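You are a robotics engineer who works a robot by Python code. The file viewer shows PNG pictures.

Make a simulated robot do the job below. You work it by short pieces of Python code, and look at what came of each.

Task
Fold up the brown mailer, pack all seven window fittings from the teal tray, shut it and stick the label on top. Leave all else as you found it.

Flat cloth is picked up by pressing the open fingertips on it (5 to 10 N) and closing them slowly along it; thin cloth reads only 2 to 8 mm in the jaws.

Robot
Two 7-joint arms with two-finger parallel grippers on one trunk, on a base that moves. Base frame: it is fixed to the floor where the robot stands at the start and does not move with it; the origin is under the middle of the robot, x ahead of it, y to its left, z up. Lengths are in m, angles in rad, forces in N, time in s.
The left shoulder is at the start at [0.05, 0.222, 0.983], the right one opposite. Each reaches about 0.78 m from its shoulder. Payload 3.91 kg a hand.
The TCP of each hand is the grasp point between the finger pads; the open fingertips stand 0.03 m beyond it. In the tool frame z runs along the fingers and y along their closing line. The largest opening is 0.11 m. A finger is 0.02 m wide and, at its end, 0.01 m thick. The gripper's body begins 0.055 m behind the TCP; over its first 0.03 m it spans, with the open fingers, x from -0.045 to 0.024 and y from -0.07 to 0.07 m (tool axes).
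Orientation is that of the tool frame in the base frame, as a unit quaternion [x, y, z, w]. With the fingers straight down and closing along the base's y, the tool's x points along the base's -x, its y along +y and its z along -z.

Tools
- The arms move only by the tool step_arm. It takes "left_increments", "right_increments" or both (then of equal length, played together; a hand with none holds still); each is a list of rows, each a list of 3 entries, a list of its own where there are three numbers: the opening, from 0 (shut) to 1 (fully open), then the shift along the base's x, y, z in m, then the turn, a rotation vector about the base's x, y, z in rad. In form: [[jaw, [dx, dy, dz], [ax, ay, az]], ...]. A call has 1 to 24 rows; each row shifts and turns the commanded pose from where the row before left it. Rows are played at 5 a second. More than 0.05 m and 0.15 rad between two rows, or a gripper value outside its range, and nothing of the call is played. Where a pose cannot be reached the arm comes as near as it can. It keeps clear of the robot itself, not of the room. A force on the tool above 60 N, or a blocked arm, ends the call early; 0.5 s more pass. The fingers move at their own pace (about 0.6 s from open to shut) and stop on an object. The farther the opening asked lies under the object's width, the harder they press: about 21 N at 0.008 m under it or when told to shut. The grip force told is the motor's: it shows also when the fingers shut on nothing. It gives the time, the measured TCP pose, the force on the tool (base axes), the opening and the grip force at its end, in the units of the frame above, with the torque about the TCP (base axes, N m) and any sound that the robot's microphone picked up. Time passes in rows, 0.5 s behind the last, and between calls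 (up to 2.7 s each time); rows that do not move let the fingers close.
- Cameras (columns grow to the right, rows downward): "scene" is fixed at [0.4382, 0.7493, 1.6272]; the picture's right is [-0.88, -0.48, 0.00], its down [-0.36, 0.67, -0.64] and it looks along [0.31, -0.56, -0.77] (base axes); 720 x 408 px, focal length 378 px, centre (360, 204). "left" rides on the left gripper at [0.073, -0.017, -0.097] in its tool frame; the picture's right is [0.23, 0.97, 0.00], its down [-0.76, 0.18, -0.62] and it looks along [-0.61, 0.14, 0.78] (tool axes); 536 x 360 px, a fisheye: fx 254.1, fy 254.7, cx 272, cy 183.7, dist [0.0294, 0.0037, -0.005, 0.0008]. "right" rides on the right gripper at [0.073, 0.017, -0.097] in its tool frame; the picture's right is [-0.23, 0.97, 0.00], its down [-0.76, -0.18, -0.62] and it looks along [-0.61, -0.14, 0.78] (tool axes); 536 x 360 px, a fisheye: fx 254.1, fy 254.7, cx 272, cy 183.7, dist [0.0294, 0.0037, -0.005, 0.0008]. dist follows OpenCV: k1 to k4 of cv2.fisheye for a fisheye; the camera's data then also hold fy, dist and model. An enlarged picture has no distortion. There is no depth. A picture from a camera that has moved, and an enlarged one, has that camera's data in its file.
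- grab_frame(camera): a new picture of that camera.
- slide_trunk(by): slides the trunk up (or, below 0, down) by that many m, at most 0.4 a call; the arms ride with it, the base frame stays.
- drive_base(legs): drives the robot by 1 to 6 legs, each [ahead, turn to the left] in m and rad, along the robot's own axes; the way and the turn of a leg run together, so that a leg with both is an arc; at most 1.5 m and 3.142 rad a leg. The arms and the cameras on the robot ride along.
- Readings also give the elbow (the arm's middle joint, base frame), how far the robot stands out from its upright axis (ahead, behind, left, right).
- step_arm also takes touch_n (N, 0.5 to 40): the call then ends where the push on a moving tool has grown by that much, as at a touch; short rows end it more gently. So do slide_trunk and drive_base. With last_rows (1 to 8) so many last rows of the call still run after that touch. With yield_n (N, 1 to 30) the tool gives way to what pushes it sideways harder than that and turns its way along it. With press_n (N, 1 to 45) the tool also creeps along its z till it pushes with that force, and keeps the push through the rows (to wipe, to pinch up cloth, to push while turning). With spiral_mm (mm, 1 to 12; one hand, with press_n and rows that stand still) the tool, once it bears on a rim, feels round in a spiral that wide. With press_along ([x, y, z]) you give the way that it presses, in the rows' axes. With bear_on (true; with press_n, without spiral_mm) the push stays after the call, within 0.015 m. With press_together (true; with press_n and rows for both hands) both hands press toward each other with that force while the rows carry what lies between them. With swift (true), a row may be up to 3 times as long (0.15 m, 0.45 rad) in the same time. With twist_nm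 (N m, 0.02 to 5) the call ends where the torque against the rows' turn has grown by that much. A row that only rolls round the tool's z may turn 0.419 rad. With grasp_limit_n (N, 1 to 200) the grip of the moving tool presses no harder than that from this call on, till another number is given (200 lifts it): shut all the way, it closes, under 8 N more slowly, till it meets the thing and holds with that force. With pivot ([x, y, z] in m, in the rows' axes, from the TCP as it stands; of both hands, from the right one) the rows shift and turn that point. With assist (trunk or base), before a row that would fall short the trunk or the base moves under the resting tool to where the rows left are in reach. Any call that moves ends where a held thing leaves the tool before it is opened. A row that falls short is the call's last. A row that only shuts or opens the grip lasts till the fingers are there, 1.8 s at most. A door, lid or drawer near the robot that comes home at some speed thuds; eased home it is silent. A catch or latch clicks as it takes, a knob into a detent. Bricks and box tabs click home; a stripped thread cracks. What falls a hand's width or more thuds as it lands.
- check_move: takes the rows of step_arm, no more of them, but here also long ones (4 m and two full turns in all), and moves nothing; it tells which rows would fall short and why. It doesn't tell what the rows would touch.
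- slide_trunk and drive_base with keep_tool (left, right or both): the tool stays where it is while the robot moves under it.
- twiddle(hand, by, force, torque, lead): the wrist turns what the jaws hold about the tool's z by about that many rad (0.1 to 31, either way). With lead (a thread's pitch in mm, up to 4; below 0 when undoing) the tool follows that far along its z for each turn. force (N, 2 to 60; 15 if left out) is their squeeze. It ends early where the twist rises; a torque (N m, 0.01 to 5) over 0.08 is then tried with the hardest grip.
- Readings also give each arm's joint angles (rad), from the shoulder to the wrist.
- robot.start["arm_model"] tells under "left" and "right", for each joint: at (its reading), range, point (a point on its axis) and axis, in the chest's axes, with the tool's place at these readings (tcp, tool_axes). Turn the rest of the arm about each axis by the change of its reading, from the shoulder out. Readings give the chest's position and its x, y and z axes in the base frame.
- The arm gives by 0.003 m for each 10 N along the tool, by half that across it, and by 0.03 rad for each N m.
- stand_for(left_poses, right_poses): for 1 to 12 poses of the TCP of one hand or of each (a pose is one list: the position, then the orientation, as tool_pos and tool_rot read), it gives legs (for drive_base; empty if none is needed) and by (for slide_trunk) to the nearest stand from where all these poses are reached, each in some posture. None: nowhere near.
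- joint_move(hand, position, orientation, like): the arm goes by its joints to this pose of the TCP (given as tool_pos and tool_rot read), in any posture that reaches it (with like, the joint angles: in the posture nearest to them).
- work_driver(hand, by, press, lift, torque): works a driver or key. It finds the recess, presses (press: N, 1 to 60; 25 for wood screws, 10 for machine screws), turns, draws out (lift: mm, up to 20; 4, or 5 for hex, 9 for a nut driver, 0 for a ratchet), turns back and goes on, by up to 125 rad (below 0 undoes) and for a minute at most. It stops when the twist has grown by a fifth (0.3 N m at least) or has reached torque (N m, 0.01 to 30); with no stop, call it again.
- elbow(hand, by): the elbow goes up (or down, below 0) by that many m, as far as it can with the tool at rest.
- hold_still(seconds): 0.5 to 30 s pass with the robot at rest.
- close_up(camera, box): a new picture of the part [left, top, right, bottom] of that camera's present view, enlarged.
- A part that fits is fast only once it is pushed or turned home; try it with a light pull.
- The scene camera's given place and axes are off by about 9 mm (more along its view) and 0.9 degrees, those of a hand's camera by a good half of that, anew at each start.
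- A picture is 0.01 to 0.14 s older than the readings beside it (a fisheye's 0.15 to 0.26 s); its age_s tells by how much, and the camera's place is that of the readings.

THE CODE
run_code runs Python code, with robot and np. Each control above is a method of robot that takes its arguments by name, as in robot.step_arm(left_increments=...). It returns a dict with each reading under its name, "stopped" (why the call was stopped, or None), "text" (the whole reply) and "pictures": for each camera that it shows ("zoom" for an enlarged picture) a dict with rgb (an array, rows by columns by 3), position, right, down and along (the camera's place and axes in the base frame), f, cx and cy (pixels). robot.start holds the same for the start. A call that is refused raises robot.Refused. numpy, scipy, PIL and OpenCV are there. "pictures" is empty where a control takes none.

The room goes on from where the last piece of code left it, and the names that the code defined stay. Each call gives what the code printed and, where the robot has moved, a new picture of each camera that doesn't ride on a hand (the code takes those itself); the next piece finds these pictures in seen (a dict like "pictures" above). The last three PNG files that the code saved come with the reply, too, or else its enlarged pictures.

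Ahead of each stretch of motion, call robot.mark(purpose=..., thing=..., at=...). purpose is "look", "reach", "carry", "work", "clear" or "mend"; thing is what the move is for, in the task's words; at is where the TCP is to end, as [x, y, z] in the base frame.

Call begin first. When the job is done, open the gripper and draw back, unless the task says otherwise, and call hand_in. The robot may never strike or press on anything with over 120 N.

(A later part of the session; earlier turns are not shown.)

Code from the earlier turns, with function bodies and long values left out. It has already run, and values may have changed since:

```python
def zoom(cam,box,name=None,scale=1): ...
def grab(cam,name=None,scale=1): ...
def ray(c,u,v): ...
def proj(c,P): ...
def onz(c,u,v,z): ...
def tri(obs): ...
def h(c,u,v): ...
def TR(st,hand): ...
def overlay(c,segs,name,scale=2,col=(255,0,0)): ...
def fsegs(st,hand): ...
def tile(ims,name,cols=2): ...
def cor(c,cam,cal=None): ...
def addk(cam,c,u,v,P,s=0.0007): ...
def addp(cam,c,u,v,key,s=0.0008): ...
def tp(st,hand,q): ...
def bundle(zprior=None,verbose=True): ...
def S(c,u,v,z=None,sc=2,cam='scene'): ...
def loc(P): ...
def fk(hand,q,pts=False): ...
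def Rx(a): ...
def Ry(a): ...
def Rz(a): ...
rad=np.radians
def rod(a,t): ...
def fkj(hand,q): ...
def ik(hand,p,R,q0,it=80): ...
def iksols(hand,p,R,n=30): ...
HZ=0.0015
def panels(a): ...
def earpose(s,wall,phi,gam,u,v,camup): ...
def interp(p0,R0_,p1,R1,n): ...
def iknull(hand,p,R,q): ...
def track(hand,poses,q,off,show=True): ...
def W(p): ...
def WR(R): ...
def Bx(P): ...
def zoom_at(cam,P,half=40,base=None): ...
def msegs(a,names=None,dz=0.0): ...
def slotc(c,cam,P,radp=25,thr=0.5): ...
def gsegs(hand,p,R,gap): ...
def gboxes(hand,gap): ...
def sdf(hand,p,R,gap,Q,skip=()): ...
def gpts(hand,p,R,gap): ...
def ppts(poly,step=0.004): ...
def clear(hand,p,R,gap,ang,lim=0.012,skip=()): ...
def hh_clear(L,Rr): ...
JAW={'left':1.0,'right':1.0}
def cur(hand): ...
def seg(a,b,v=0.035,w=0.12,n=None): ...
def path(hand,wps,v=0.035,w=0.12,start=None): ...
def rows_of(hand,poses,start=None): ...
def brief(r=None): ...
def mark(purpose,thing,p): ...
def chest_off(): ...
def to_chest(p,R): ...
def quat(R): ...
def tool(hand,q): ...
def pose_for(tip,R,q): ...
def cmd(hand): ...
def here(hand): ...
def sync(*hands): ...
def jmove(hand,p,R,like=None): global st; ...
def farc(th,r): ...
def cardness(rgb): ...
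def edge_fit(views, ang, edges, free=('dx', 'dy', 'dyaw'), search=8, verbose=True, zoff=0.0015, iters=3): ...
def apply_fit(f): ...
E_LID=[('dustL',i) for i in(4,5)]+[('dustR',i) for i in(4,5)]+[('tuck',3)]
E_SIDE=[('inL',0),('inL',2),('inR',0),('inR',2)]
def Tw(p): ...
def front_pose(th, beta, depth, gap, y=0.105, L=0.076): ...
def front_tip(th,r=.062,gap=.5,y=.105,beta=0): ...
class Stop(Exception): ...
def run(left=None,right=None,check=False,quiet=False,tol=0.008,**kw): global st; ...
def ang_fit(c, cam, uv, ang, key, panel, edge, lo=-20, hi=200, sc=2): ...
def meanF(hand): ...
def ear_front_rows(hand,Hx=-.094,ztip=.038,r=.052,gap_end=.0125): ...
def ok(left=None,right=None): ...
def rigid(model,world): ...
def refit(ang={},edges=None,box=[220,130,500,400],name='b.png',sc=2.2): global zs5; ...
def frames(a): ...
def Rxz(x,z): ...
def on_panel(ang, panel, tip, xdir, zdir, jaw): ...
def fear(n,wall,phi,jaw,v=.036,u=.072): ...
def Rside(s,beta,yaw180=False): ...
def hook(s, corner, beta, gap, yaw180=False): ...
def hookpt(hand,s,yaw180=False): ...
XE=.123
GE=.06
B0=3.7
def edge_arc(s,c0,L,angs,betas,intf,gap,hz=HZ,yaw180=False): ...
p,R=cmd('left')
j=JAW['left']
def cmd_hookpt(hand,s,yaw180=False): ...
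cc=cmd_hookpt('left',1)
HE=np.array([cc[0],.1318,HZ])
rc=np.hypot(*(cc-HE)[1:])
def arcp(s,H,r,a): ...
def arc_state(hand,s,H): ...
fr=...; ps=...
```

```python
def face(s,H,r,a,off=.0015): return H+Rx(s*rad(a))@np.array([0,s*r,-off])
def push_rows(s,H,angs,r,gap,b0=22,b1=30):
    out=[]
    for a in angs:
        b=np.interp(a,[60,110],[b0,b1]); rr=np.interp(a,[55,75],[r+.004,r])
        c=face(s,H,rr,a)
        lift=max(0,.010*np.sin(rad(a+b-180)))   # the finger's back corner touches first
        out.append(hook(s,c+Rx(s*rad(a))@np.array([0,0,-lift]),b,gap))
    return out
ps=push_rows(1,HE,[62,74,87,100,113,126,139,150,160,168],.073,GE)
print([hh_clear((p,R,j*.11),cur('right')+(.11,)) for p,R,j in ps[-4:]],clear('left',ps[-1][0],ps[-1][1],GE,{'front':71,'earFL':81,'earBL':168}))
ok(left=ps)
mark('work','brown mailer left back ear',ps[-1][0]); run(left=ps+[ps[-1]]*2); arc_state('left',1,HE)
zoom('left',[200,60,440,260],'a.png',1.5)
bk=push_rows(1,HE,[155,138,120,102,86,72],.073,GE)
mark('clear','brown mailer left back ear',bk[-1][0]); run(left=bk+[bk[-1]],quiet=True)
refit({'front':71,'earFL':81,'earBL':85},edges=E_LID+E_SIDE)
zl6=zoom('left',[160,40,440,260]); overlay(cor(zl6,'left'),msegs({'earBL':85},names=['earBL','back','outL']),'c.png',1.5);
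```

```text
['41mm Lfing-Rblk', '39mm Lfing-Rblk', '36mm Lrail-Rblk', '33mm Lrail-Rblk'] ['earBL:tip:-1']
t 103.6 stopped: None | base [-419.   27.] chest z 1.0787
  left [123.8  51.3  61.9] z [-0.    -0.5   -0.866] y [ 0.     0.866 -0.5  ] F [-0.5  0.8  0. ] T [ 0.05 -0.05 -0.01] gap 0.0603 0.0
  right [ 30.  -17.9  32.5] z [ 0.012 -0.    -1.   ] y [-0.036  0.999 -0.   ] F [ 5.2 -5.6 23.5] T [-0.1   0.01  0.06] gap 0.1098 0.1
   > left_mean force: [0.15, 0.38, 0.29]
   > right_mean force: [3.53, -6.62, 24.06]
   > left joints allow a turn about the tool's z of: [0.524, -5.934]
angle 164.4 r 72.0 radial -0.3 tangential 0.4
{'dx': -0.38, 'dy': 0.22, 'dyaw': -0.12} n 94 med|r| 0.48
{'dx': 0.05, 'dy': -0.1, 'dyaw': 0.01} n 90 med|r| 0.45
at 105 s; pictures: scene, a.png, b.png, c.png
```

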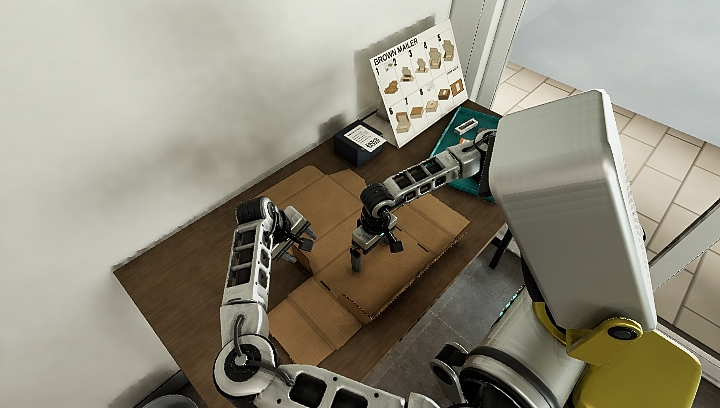

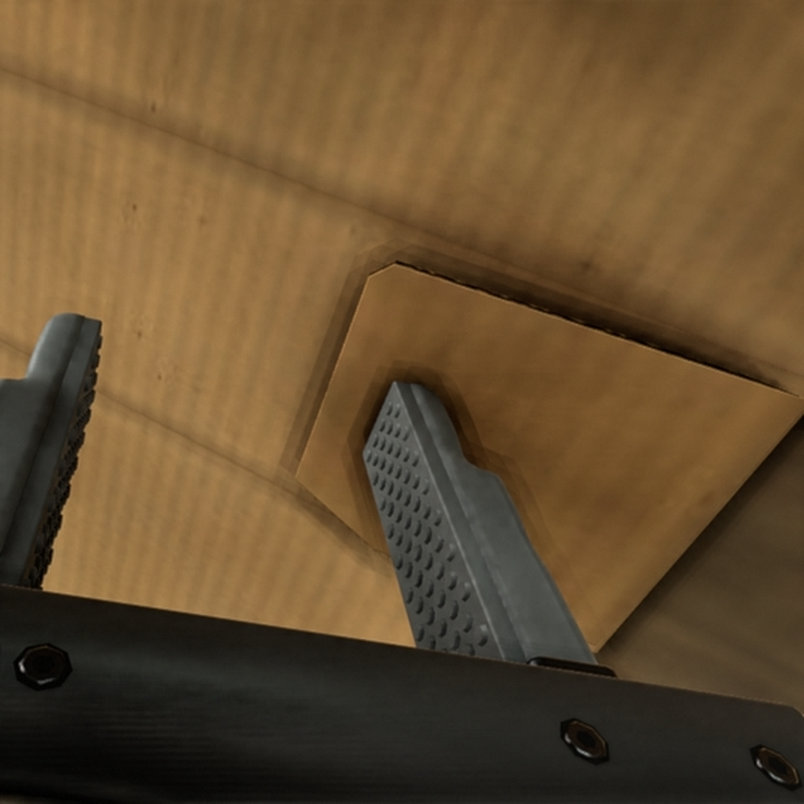

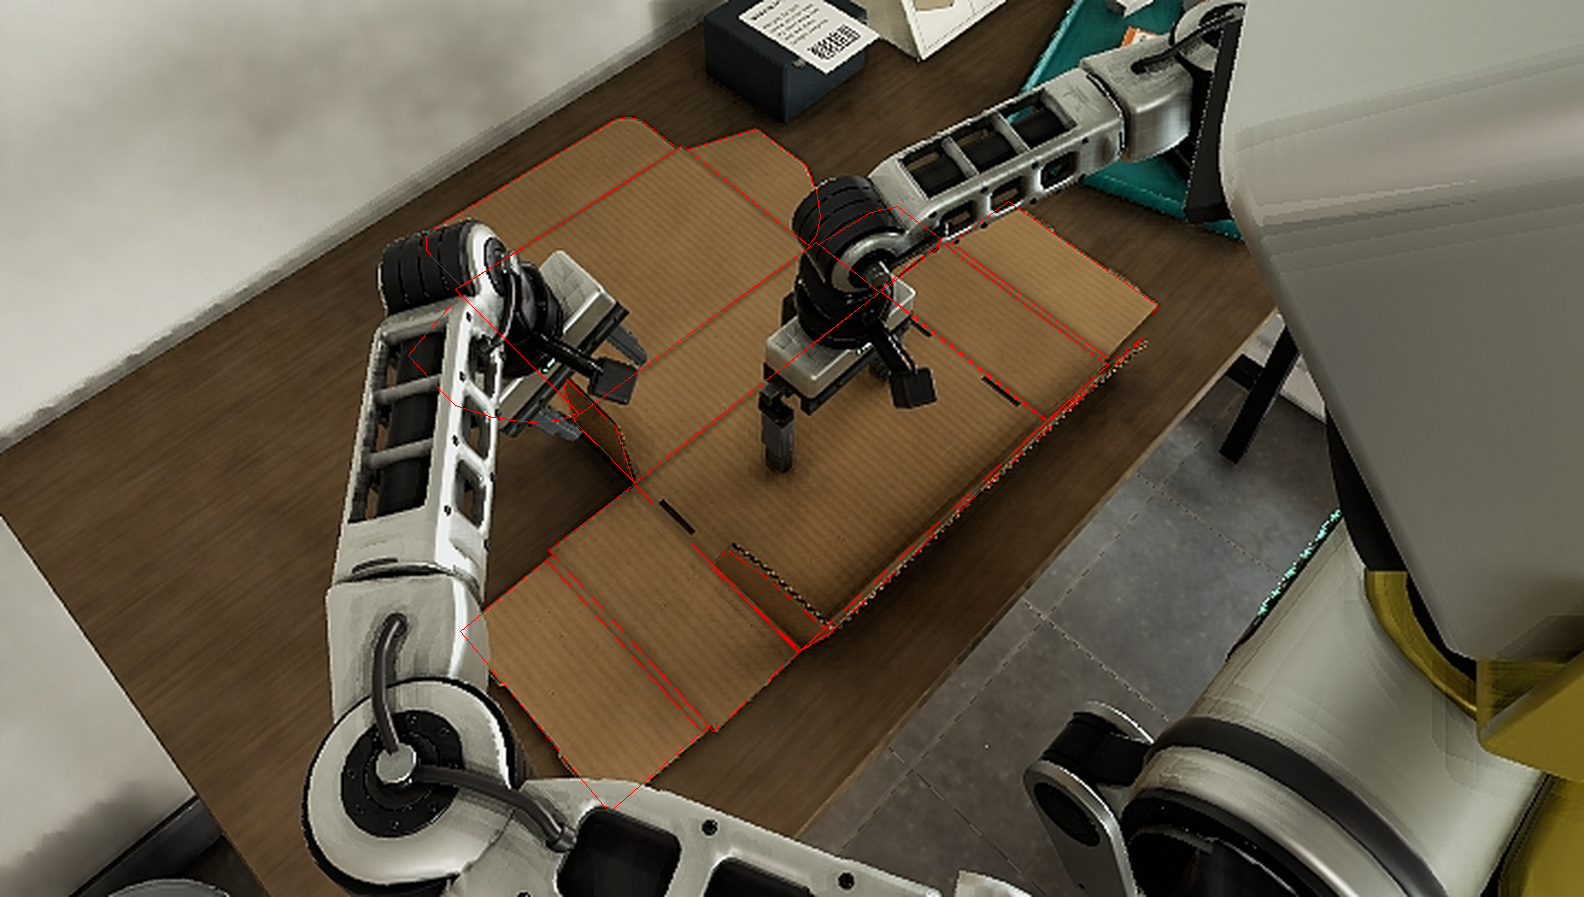

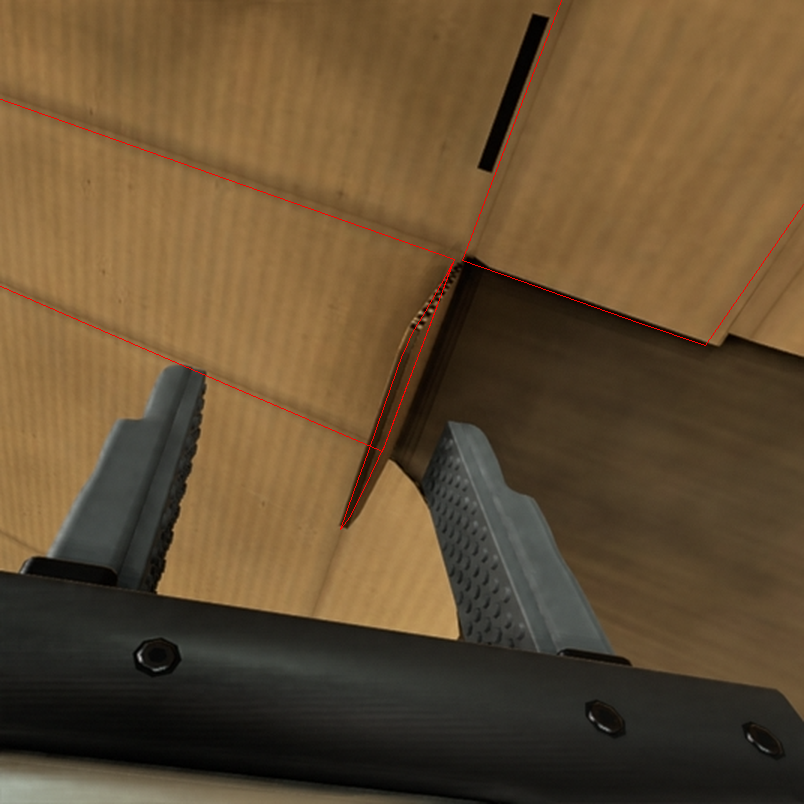

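```python
ANG={'front':71,'earFL':84,'earBL':85}
p,R=cmd('left')
ps=path('left',[(p+[0,.012,.028],R,JAW['left']),hook(1,[.07,.27,.08],12,GE),hook(1,[0,.304,.025],B0,GE),hook(1,[0,.304,.006],B0,GE)+(dict(v=.012),)])
for q in ps: print(np.round(q[0]*1000),clear('left',q[0],q[1],q[2]*.11,ANG,lim=.01))
ok(left=ps)
mark('reach','brown mailer left side wall',ps[-1][0]); run(left=ps,quiet=True)
p,R=cmd('left'); run(left=path('left',[(p+[0,0,-.010],R,JAW['left'])],v=0.0025),touch_n=2.2,quiet=True); print(hookpt('left',1))
zl6=zoom('left',[240,80,420,240]); overlay(cor(zl6,'left'),msegs({},names=['inL','topL'],dz=.0015),'a.png',1.5)
mark('work','brown mailer left side wall',hook(1,[0,.16,.05],30,GE)[0])
p,R=cmd('left'); run(left=path('left',[(p+[0,-.012,0.0001],R,JAW['left'])],v=0.002),touch_n=3.5)
c0=hookpt('left',1); print(c0)
```

```text
[123. 153. 139.] []
[110. 176. 133.] []
[ 96. 200. 127.] []
[ 83. 223. 121.] []
[ 70. 247. 116.] []
[ 47. 257.  96.] []
[ 23. 266.  76.] []
[  0. 276.  57.] []
[  0. 276.  47.] []
[  0. 276.  38.] ['inL:tip:5', 'table:tip:5']
   > stopped in row 4 (left hand): the force on the tool changed by as much as was asked; the commanded pose now lies on the row's line, as far along as the tool got
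[0.0011 0.3028 0.0008]
t 110.9 stopped: stopped in row 7 (left hand): the force on the tool changed by as much as was asked; the commanded pose now lies on the row's line, as far along as the tool got | base [-418.   26.] chest z 1.0792
  left [  1.  267.7  32.4] z [ 0.005 -0.06  -0.998] y [ 0.001  0.998 -0.06 ] F [1.5 1.5 1.7] T [ 0.08 -0.04 -0.04] gap 0.0608 1.2
  right [ 28.7 -18.3  32.1] z [ 0.012  0.    -1.   ] y [-0.038  0.999 -0.   ] F [ 4.3 -5.7 26.7] T [-0.1   0.08  0.07] gap 0.1098 0.1
   > left joints allow a turn about the tool's z of: [0.698, -5.236]
   > stopped in row 7 (left hand): the force on the tool changed by as much as was asked; the commanded pose now lies on the row's line, as far along as the tool got
[0.0012 0.2963 0.0006]
at 111 s; pictures: scene, a.png
```

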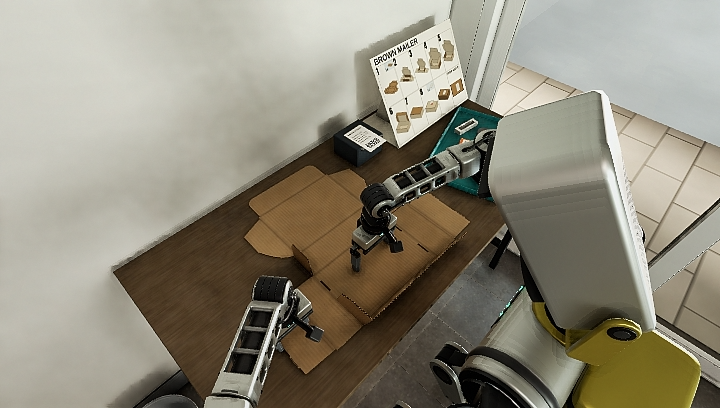

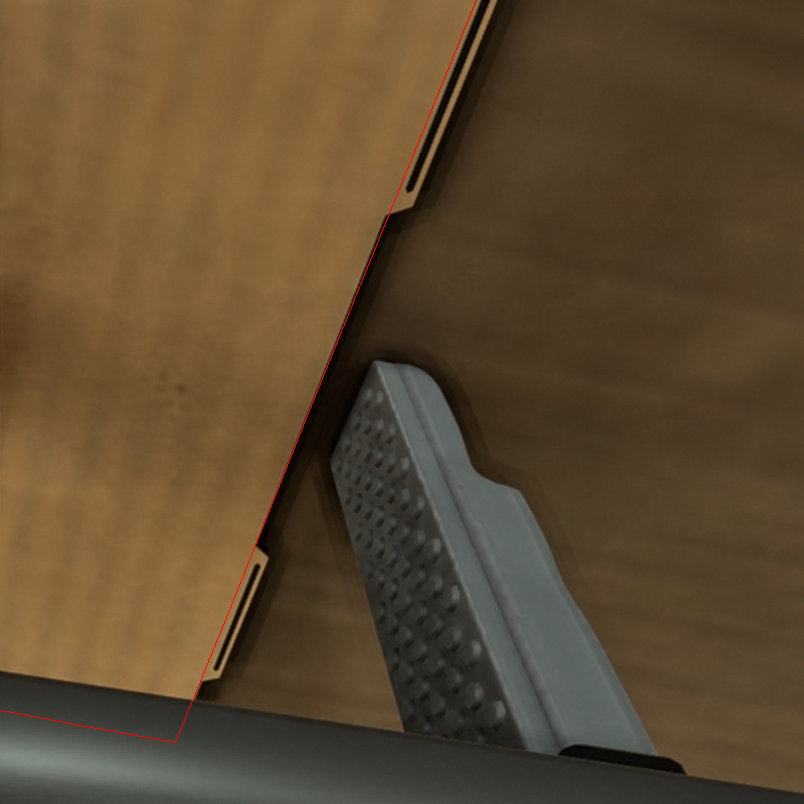

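```python
cc=cmd_hookpt('left',1); HS=np.array([cc[0],cc[1]-.0805,HZ]); rc=.0755
ps=[hook(1,cc+[0,-d,0],B0,GE) for d in(.003,.005,.005)]+[hook(1,arcp(1,HS,rc,a),b,GE) for a,b in((1,B0),(3,B0),(6,B0),(10,B0))]
run(left=ps+[ps[-1]]*2,quiet=True); fr=arc_state('left',1,HS); zoom('left',[200,40,440,260],'a.png',1.5)
if fr>4:
    ps=[hook(1,arcp(1,HS,rc,a),b,GE) for a,b in((15,5),(21,6),(27,8))]
    run(left=ps+[ps[-1]]*2,quiet=True); fr=arc_state('left',1,HS); zoom('left',[160,40,440,260],'b.png',1.5)
```

```text
angle 8.9 r 80.9 radial 9.5 tangential 0.8
angle 24.5 r 80.1 radial 9.5 tangential 1.7
at 114 s; pictures: scene, a.png, b.png
```

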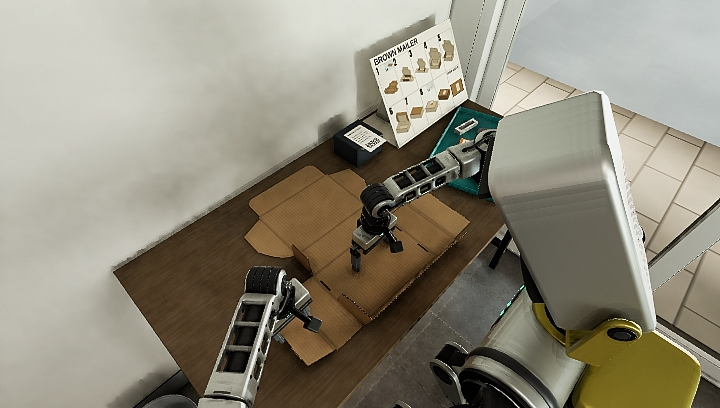

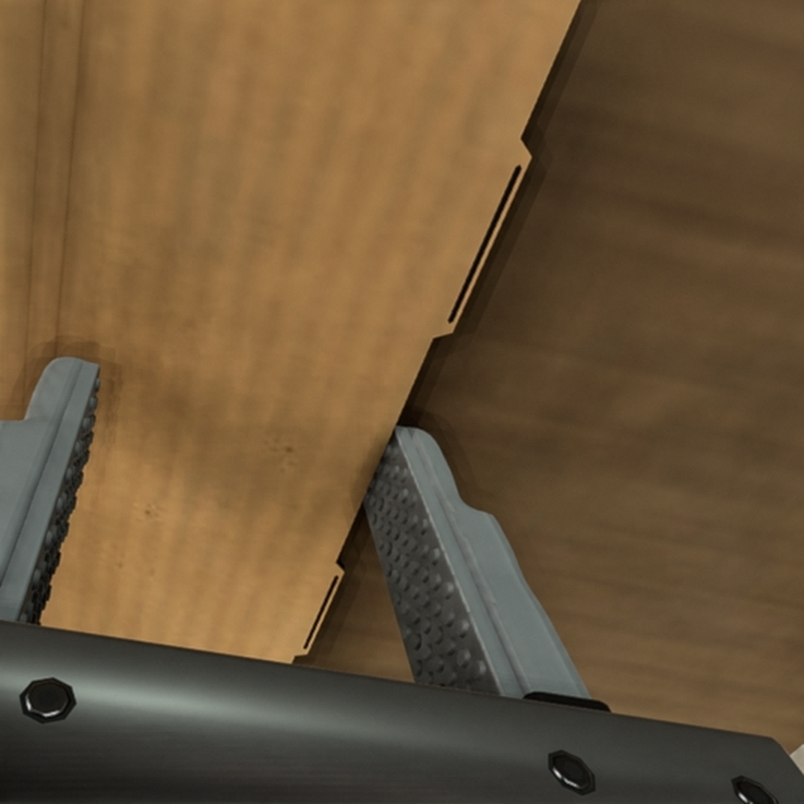

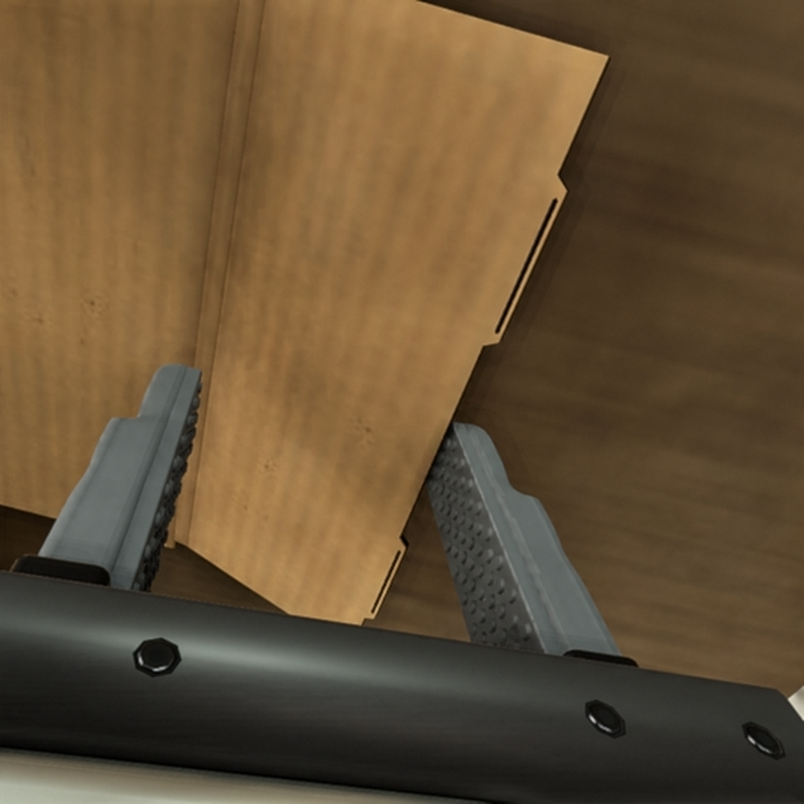

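```python
ps=[hook(1,arcp(1,HS,rc,a),b,GE) for a,b in((33,10),(40,13),(47,16),(55,19))]
run(left=ps+[ps[-1]]*2,quiet=True); fr=arc_state('left',1,HS); print(hookpt('left',1))
zl6=zoom('left',[160,40,440,260]); overlay(cor(zl6,'left'),msegs({'topL':27,'inL':27},names=['inL','topL','outL']),'a.png',1.5)
zs5=zoom('scene',[250,260,380,390]); overlay(cor(zs5,'scene'),msegs({**ANG,'topL':27,'inL':27}),'b.png',1.8);
```

```text
angle 54.8 r 76.4 radial 2.1 tangential 1.9
[0.0011 0.2594 0.0639]
at 115 s; pictures: scene, a.png, b.png
```

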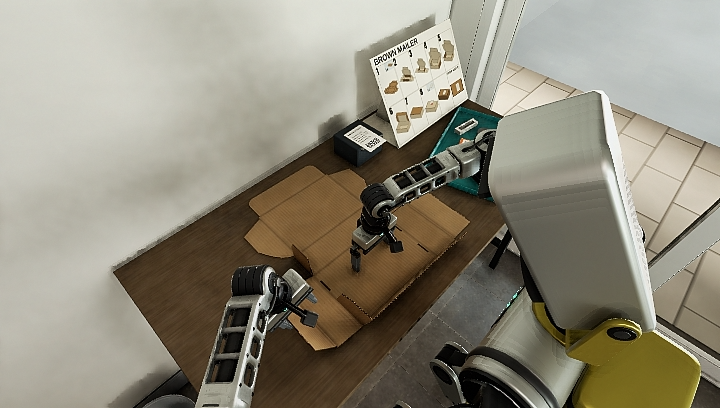

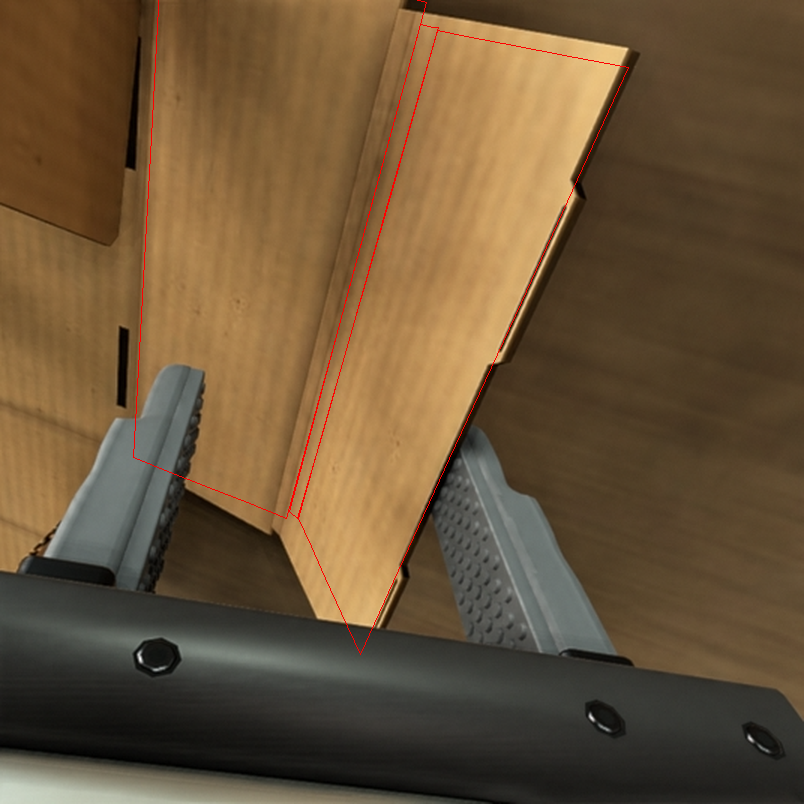

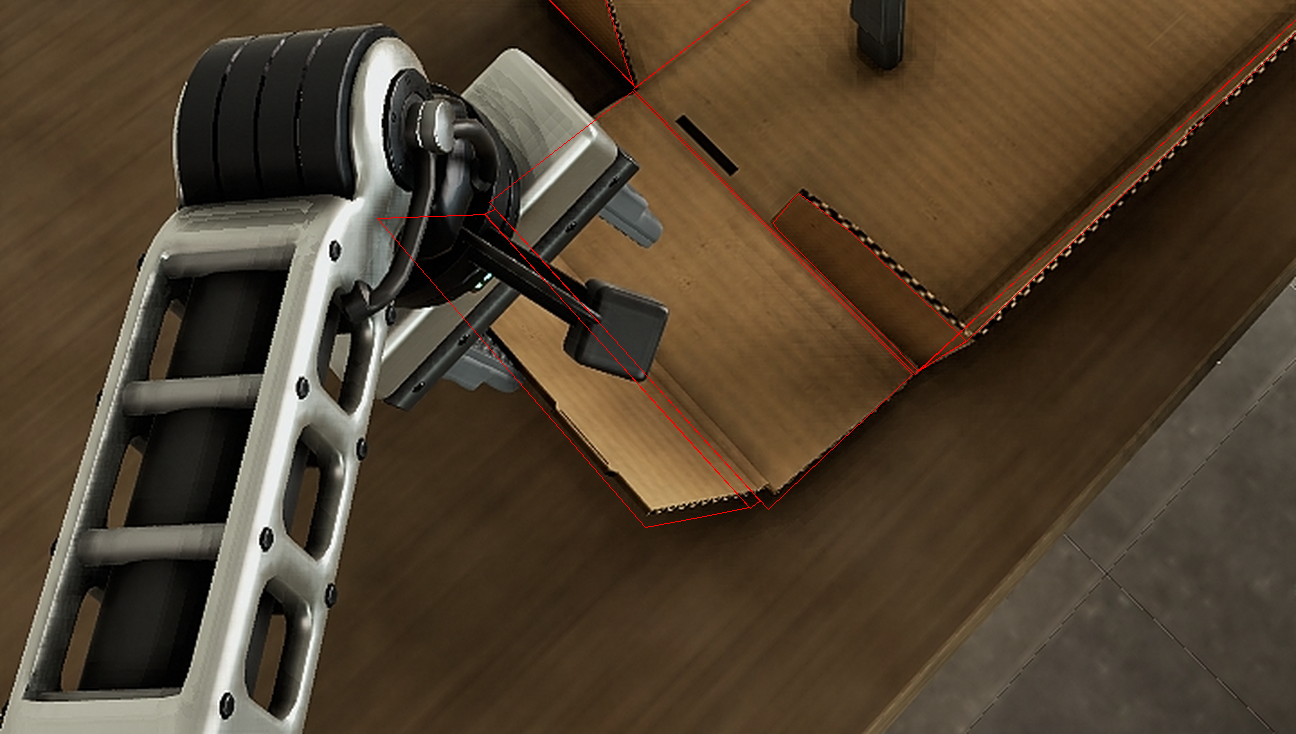

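```python
HT=np.array([.001,.2165,.0045])
ps=push_rows(1,HT,[63,75,88,101],.066,GE)
run(left=ps+[ps[-1]]*2,quiet=True); arc_state('left',1,HT)
zs5=zoom('scene',[250,260,380,390]); overlay(cor(zs5,'scene'),msegs({**ANG,'topL':50,'inL':50}),'a.png',1.8)
zl6=zoom('left',[160,20,440,260]); overlay(cor(zl6,'left'),msegs({'topL':50,'inL':50},names=['inL','topL','outL']),'b.png',1.5);
```

```text
angle 99.6 r 66.7 radial 0.4 tangential 2.5
at 117 s; pictures: scene, a.png, b.png
```

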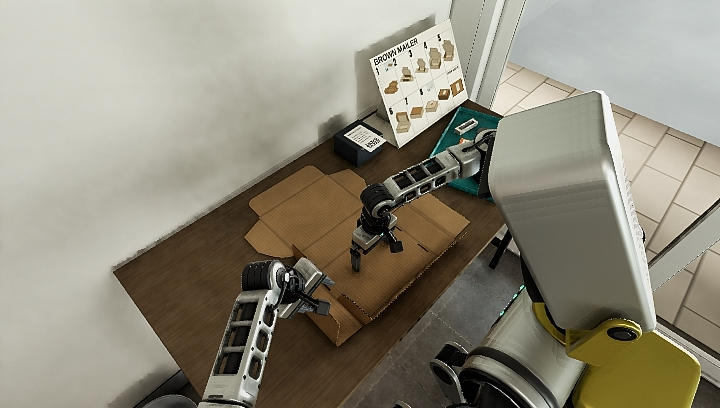

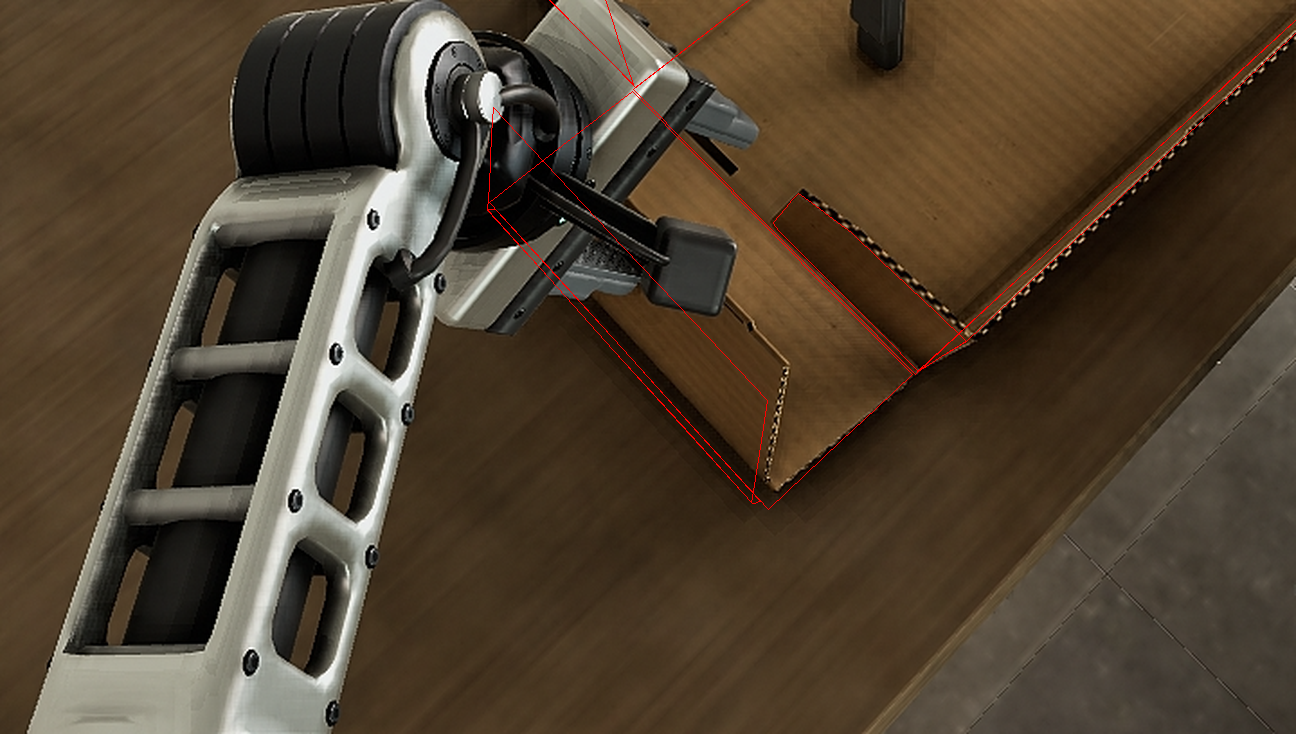

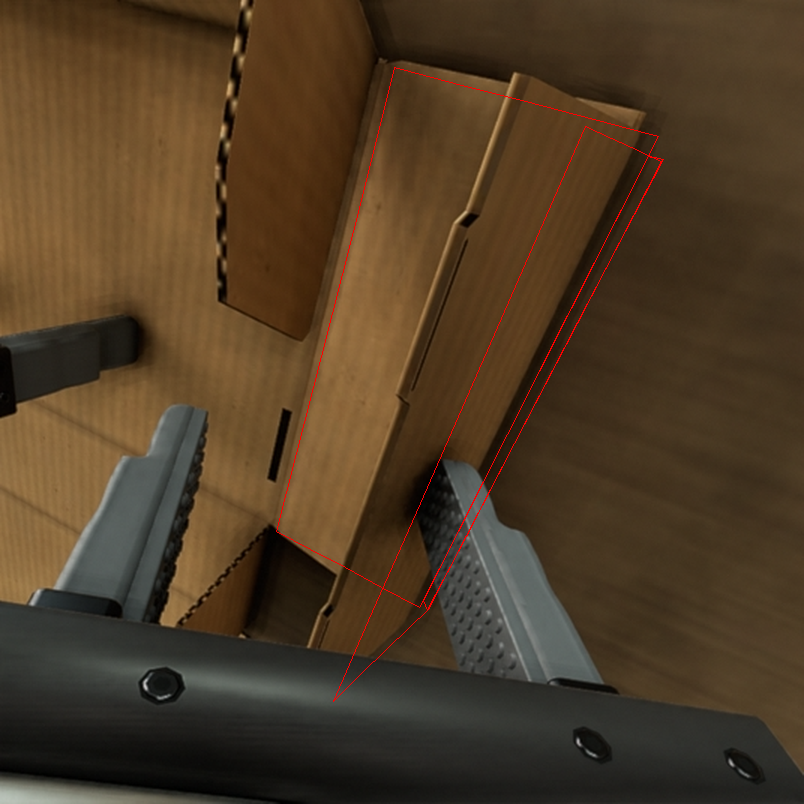

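```python
ps=push_rows(1,HT,[114,126,137,146],.066,GE)
print([clear('left',q[0],q[1],GE,ANG,lim=.012,skip=('inL','topL')) for q in ps])
run(left=ps+[ps[-1]]*2,quiet=True); arc_state('left',1,HT)
zs5=zoom('scene',[250,260,380,390]); overlay(cor(zs5,'scene'),msegs({**ANG,'topL':75,'inL':75}),'a.png',1.5)
bk=push_rows(1,HT,[132,116,100,84,69,56],.066,GE)
run(left=bk+[bk[-1]]*2,quiet=True); arc_state('left',1,HT)
zs5=zoom('scene',[250,260,380,390]); overlay(cor(zs5,'scene'),msegs({**ANG,'topL':34,'inL':34}),'b.png',1.8)
zl6=zoom('left',[160,20,440,260]); overlay(cor(zl6,'left'),msegs({'topL':34,'inL':34},names=['inL','topL','outL']),'c.png',1.8);
```

```text
[[], [], [], []]
angle 144.2 r 65.5 radial -2.0 tangential 2.3
angle 53.9 r 67.1 radial 0.1 tangential 0.6
at 120 s; pictures: scene, a.png, b.png, c.png
```

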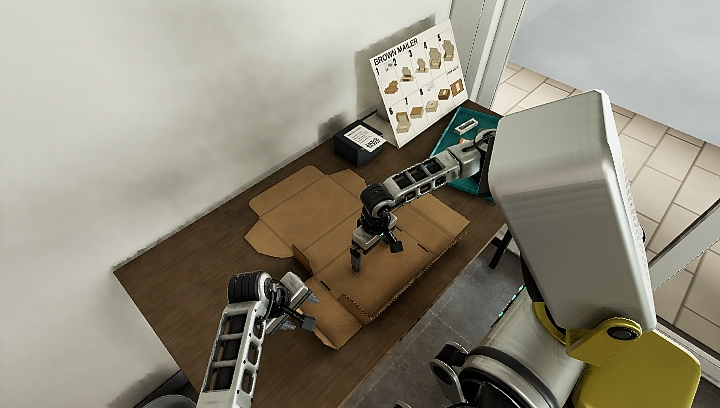

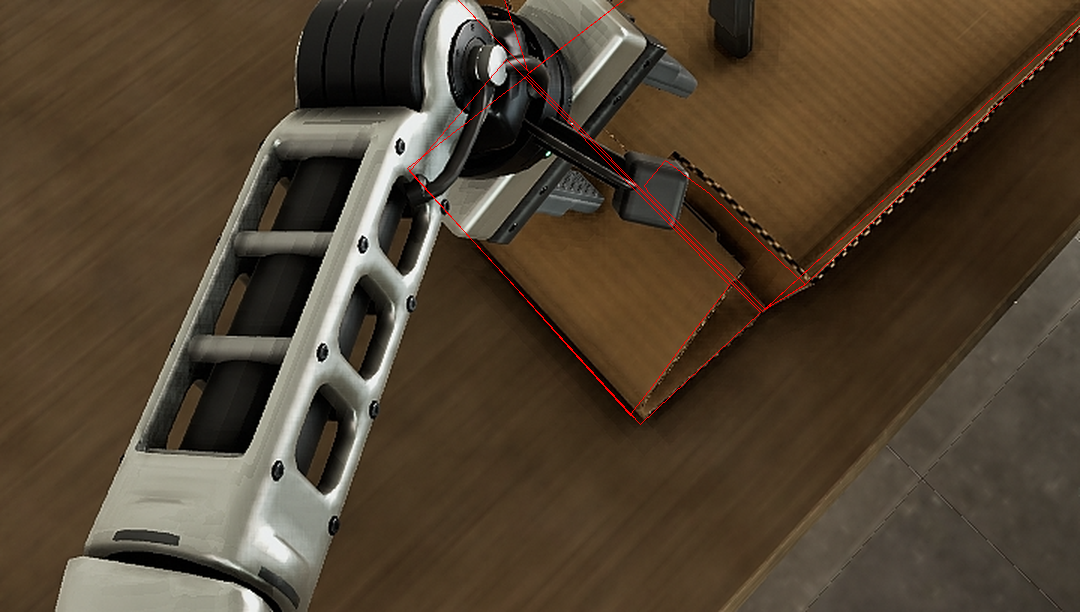

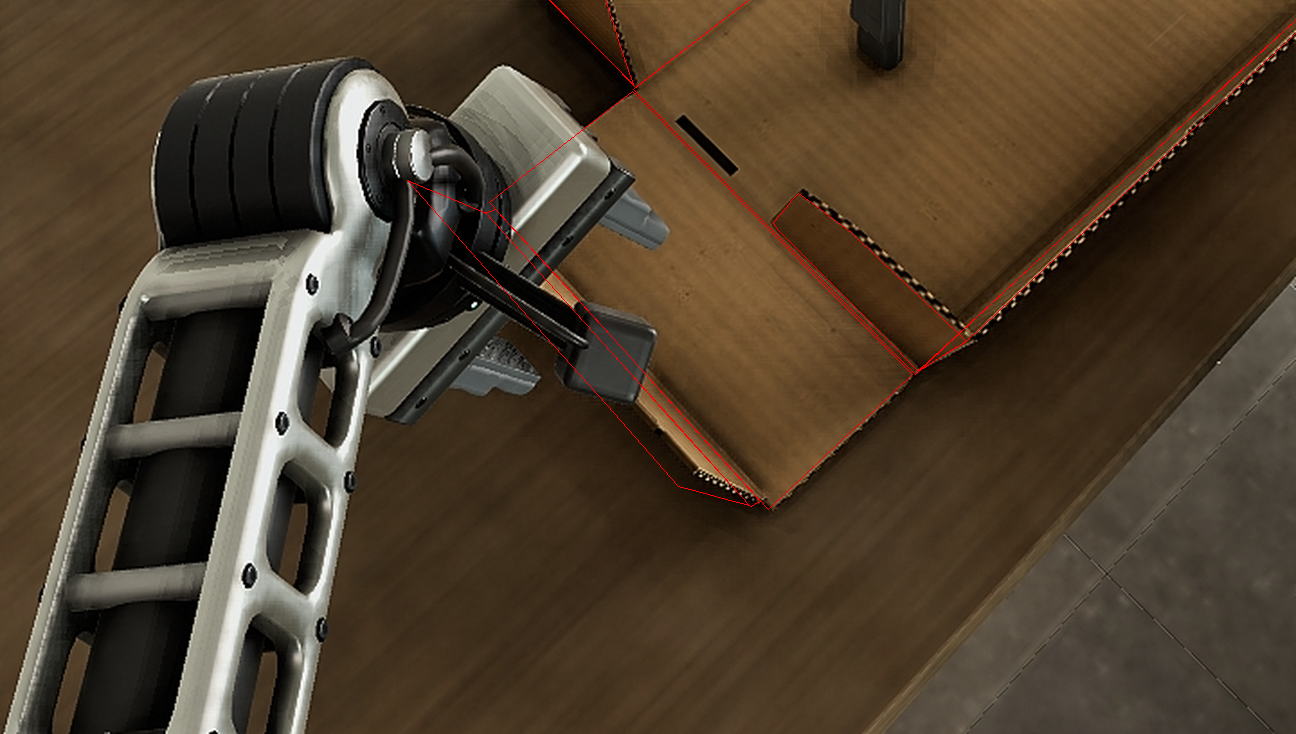

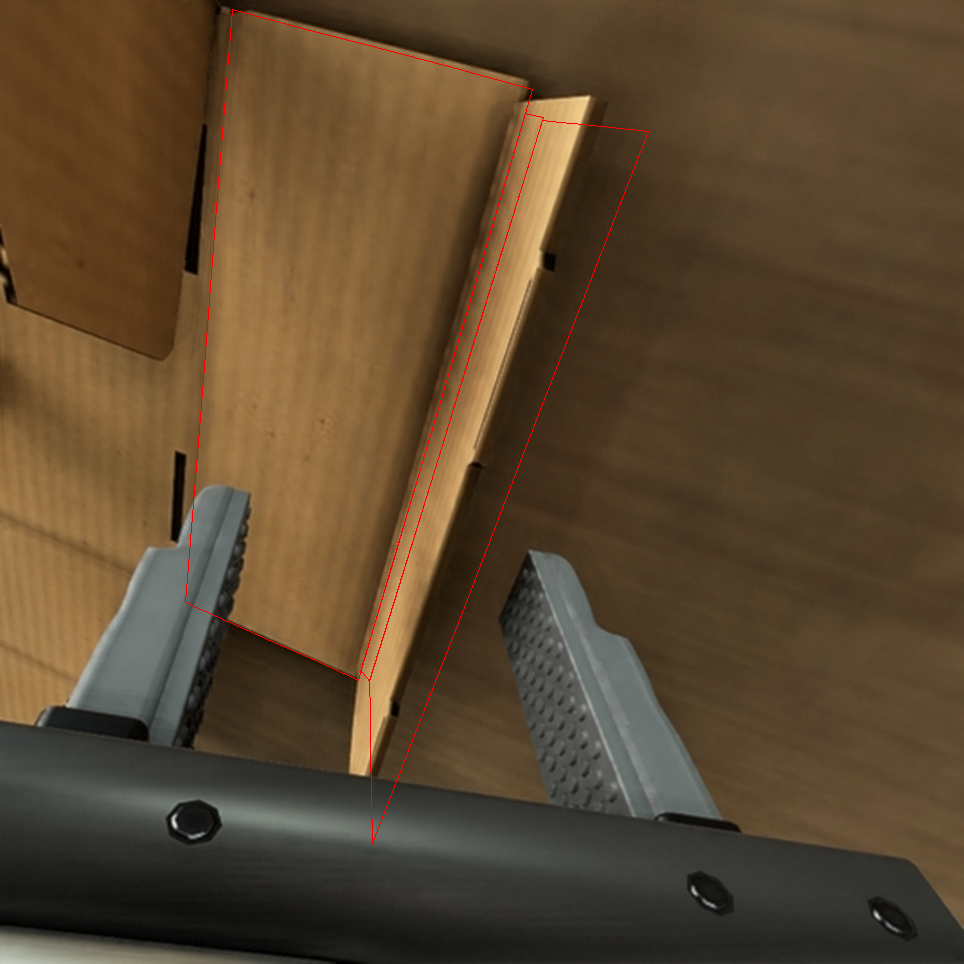

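```python
def inpose(n,th,tau,jaw,u=.036,x=0.0,dy=-.001):
    s=1 if n=='L' else -1
    p,R,j=on_panel({'out'+n:th,'top'+n:tau/2,'in'+n:tau/2},'in'+n,[x,s*(.223+u),HZ],[-1,0,0],[0,-s,0],jaw)
    return (p+[0,s*dy,0],R,j)
g0=inpose('L',0,75,.25)
ps=path('left',[inpose('L',0,75,.35,u=.05),g0],v=.02)+[inpose('L',0,75,0)]*3
lift=[inpose('L',th,tau,0) for th,tau in((4,75),(10,73),(18,68),(27,62),(37,55),(47,48),(57,40),(66,32),(74,25),(81,19),(87,14))]
for q in lift[-3:]: print(np.round(q[0]*1000),clear('left',q[0],q[1],.003,ANG,lim=.015,skip=('inL',)),hh_clear((q[0],q[1],.003),cur('right')+(.11,)))
ok(left=ps+lift)
mark('reach','brown mailer left inner wall',g0[0]); run(left=ps,grasp_limit_n=14)
mark('work','brown mailer left side wall',lift[-1][0]); run(left=lift[:6]+[lift[5]]*2); print(meanF('left'))
zs5=zoom('scene',[250,240,400,390]); overlay(cor(zs5,'scene'),msegs({**ANG,'outL':47,'topL':24,'inL':24}),'b.png',1.8);
```

```text
[  0. 149. 149.] [] 57mm Lbody-Rwr
[  0. 138. 151.] [] 44mm Lbody-Rwr
[  0. 128. 151.] [] 33mm Lbody-Rwr
t 122.7 stopped: None | base [-418.   26.] chest z 1.0745
  left [ -1.1 236.4  68. ] z [-0.007 -0.277 -0.961] y [ 0.003  0.961 -0.277] F [ 1.2 -4.4 -0.6] T [-0.26  0.08  0.  ] gap 0.0026 13.2
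  right [ 28.5 -15.7  33.1] z [ 0.008 -0.001 -1.   ] y [-0.036  0.999 -0.001] F [ 2.3 -1.5 24.3] T [-0.16  0.08  0.02] gap 0.1093 0.0
   > left_mean force: [-0.32, -3.38, -0.09]
   > right_mean force: [1.77, -2.15, 24.2]
   > left joints allow a turn about the tool's z of: [0.698, -5.236]
t 124.4 stopped: None | base [-418.   26.] chest z 1.0744
  left [ -2.2 186.4 130.1] z [-0.006  0.078 -0.997] y [-0.001  0.997  0.078] F [ 1.2 -2.3 -6.4] T [-0.2  -0.03 -0.02] gap 0.0026 13.1
  right [ 28.6 -15.7  33.1] z [ 0.008 -0.001 -1.   ] y [-0.035  0.999 -0.001] F [ 1.8 -1.  24.1] T [-0.21  0.07  0.  ] gap 0.1093 0.1
   > left_mean force: [0.03, -3.13, -5.98]
   > right_mean force: [0.94, -2.17, 24.41]
   > left joints allow a turn about the tool's z of: [0.873, -5.061]
[ 0.9425 -2.9849 -5.98  ]
at 124 s; pictures: scene, b.png
```

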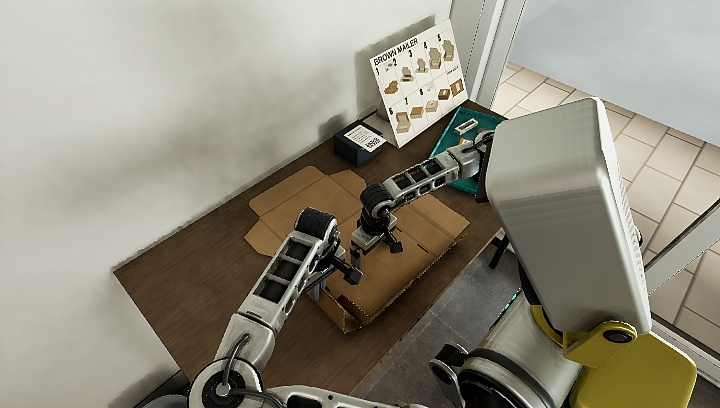

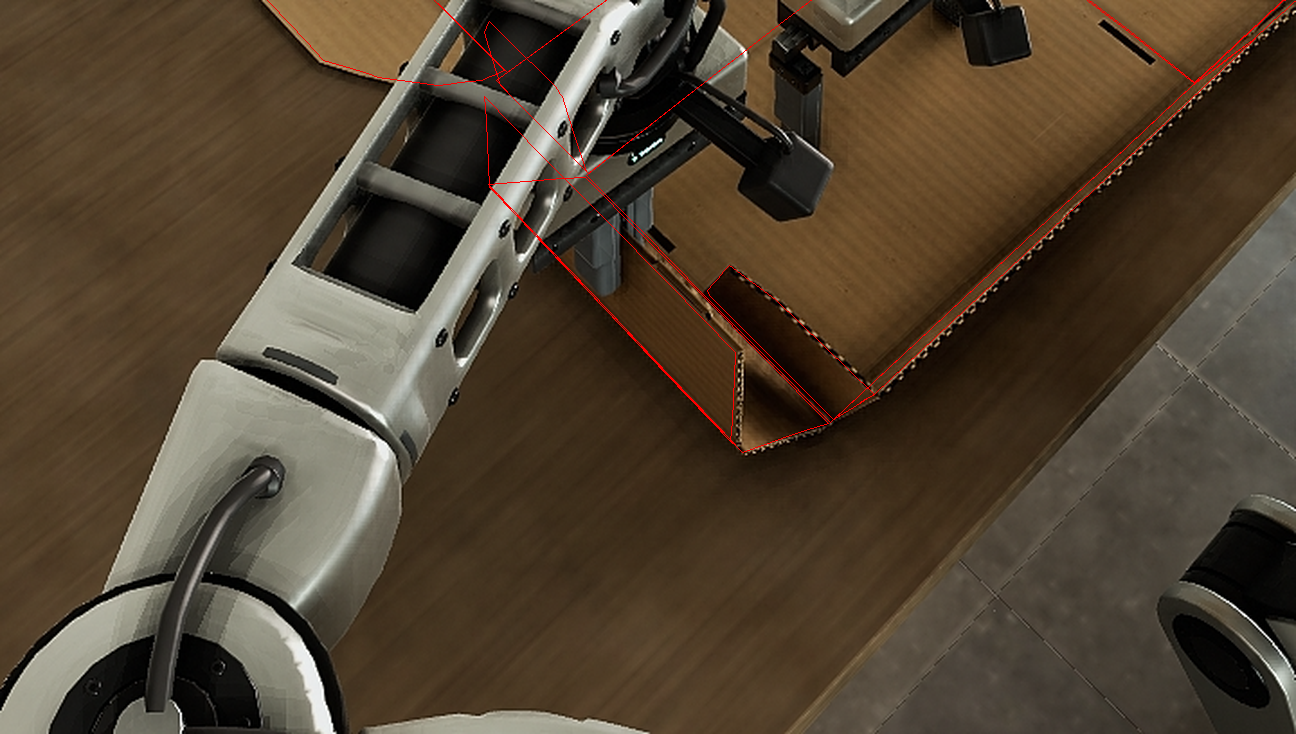

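```python
def adj(q,th,s=1,d=.0018): return (q[0]-d*np.array([0,s*np.cos(rad(th)),np.sin(rad(th))]),q[1],q[2])
up=[adj(inpose('L',th,tau,0),th) for th,tau in((57,40),(66,32),(74,25),(81,19),(87,14))]
run(left=up+[up[-1]]*2,quiet=True); print(meanF('left'))
zs5=zoom('scene',[250,240,400,390]); overlay(cor(zs5,'scene'),msegs({**ANG,'earFL':90,'outL':87,'topL':7,'inL':7}),'a.png',1.8)
bk=[adj(inpose('L',th,tau,j),th) for th,tau,j in((78,24,0),(67,37,0),(56,50,0),(46,62,0),(43,66,.15),(43,66,.3))]
mark('clear','brown mailer left side wall',bk[-1][0]); run(left=bk+[bk[-1]])
refit({**ANG,'outL':43,'topL':35,'inL':35},edges=E_LID+[('inR',0),('inR',2),('earBR',2),('earBR',4)],name=None)
zs5=zoom('scene',[250,240,400,390]); overlay(cor(zs5,'scene'),msegs({**ANG,'outL':43,'topL':35,'inL':35}),'b.png',1.8)
zl6=zoom('left',[160,20,440,260]); overlay(cor(zl6,'left'),msegs({**ANG,'outL':43,'topL':35,'inL':35},names=['inL','topL','outL','earFL']),'c.png',1.8);
```

```text
[-1.7543  1.2942 -6.64  ]
t 127.6 stopped: None | base [-418.   26.] chest z 1.0749
  left [ -1.2 174.6 122. ] z [-0.007  0.322 -0.947] y [-0.002  0.947  0.322] F [ 0.1  0.8 -0.2] T [ 0.02 -0.03  0.01] gap 0.0335 0.0
  right [ 28.5 -15.6  33.1] z [ 0.01 -0.   -1.  ] y [-0.035  0.999 -0.001] F [ 4.  -0.5 25.3] T [-0.19  0.06  0.01] gap 0.1093 0.1
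   > left_mean force: [0.47, 0.31, -0.14]
   > right_mean force: [3.75, -1.15, 25.48]
   > left joints allow a turn about the tool's z of: [1.047, -4.887]
{'dx': -0.97, 'dy': 3.5, 'dyaw': -0.27} n 95 med|r| 0.39
{'dx': 0.01, 'dy': -0.15, 'dyaw': -0.0} n 94 med|r| 0.43
at 128 s; pictures: scene, a.png, b.png, c.png
```

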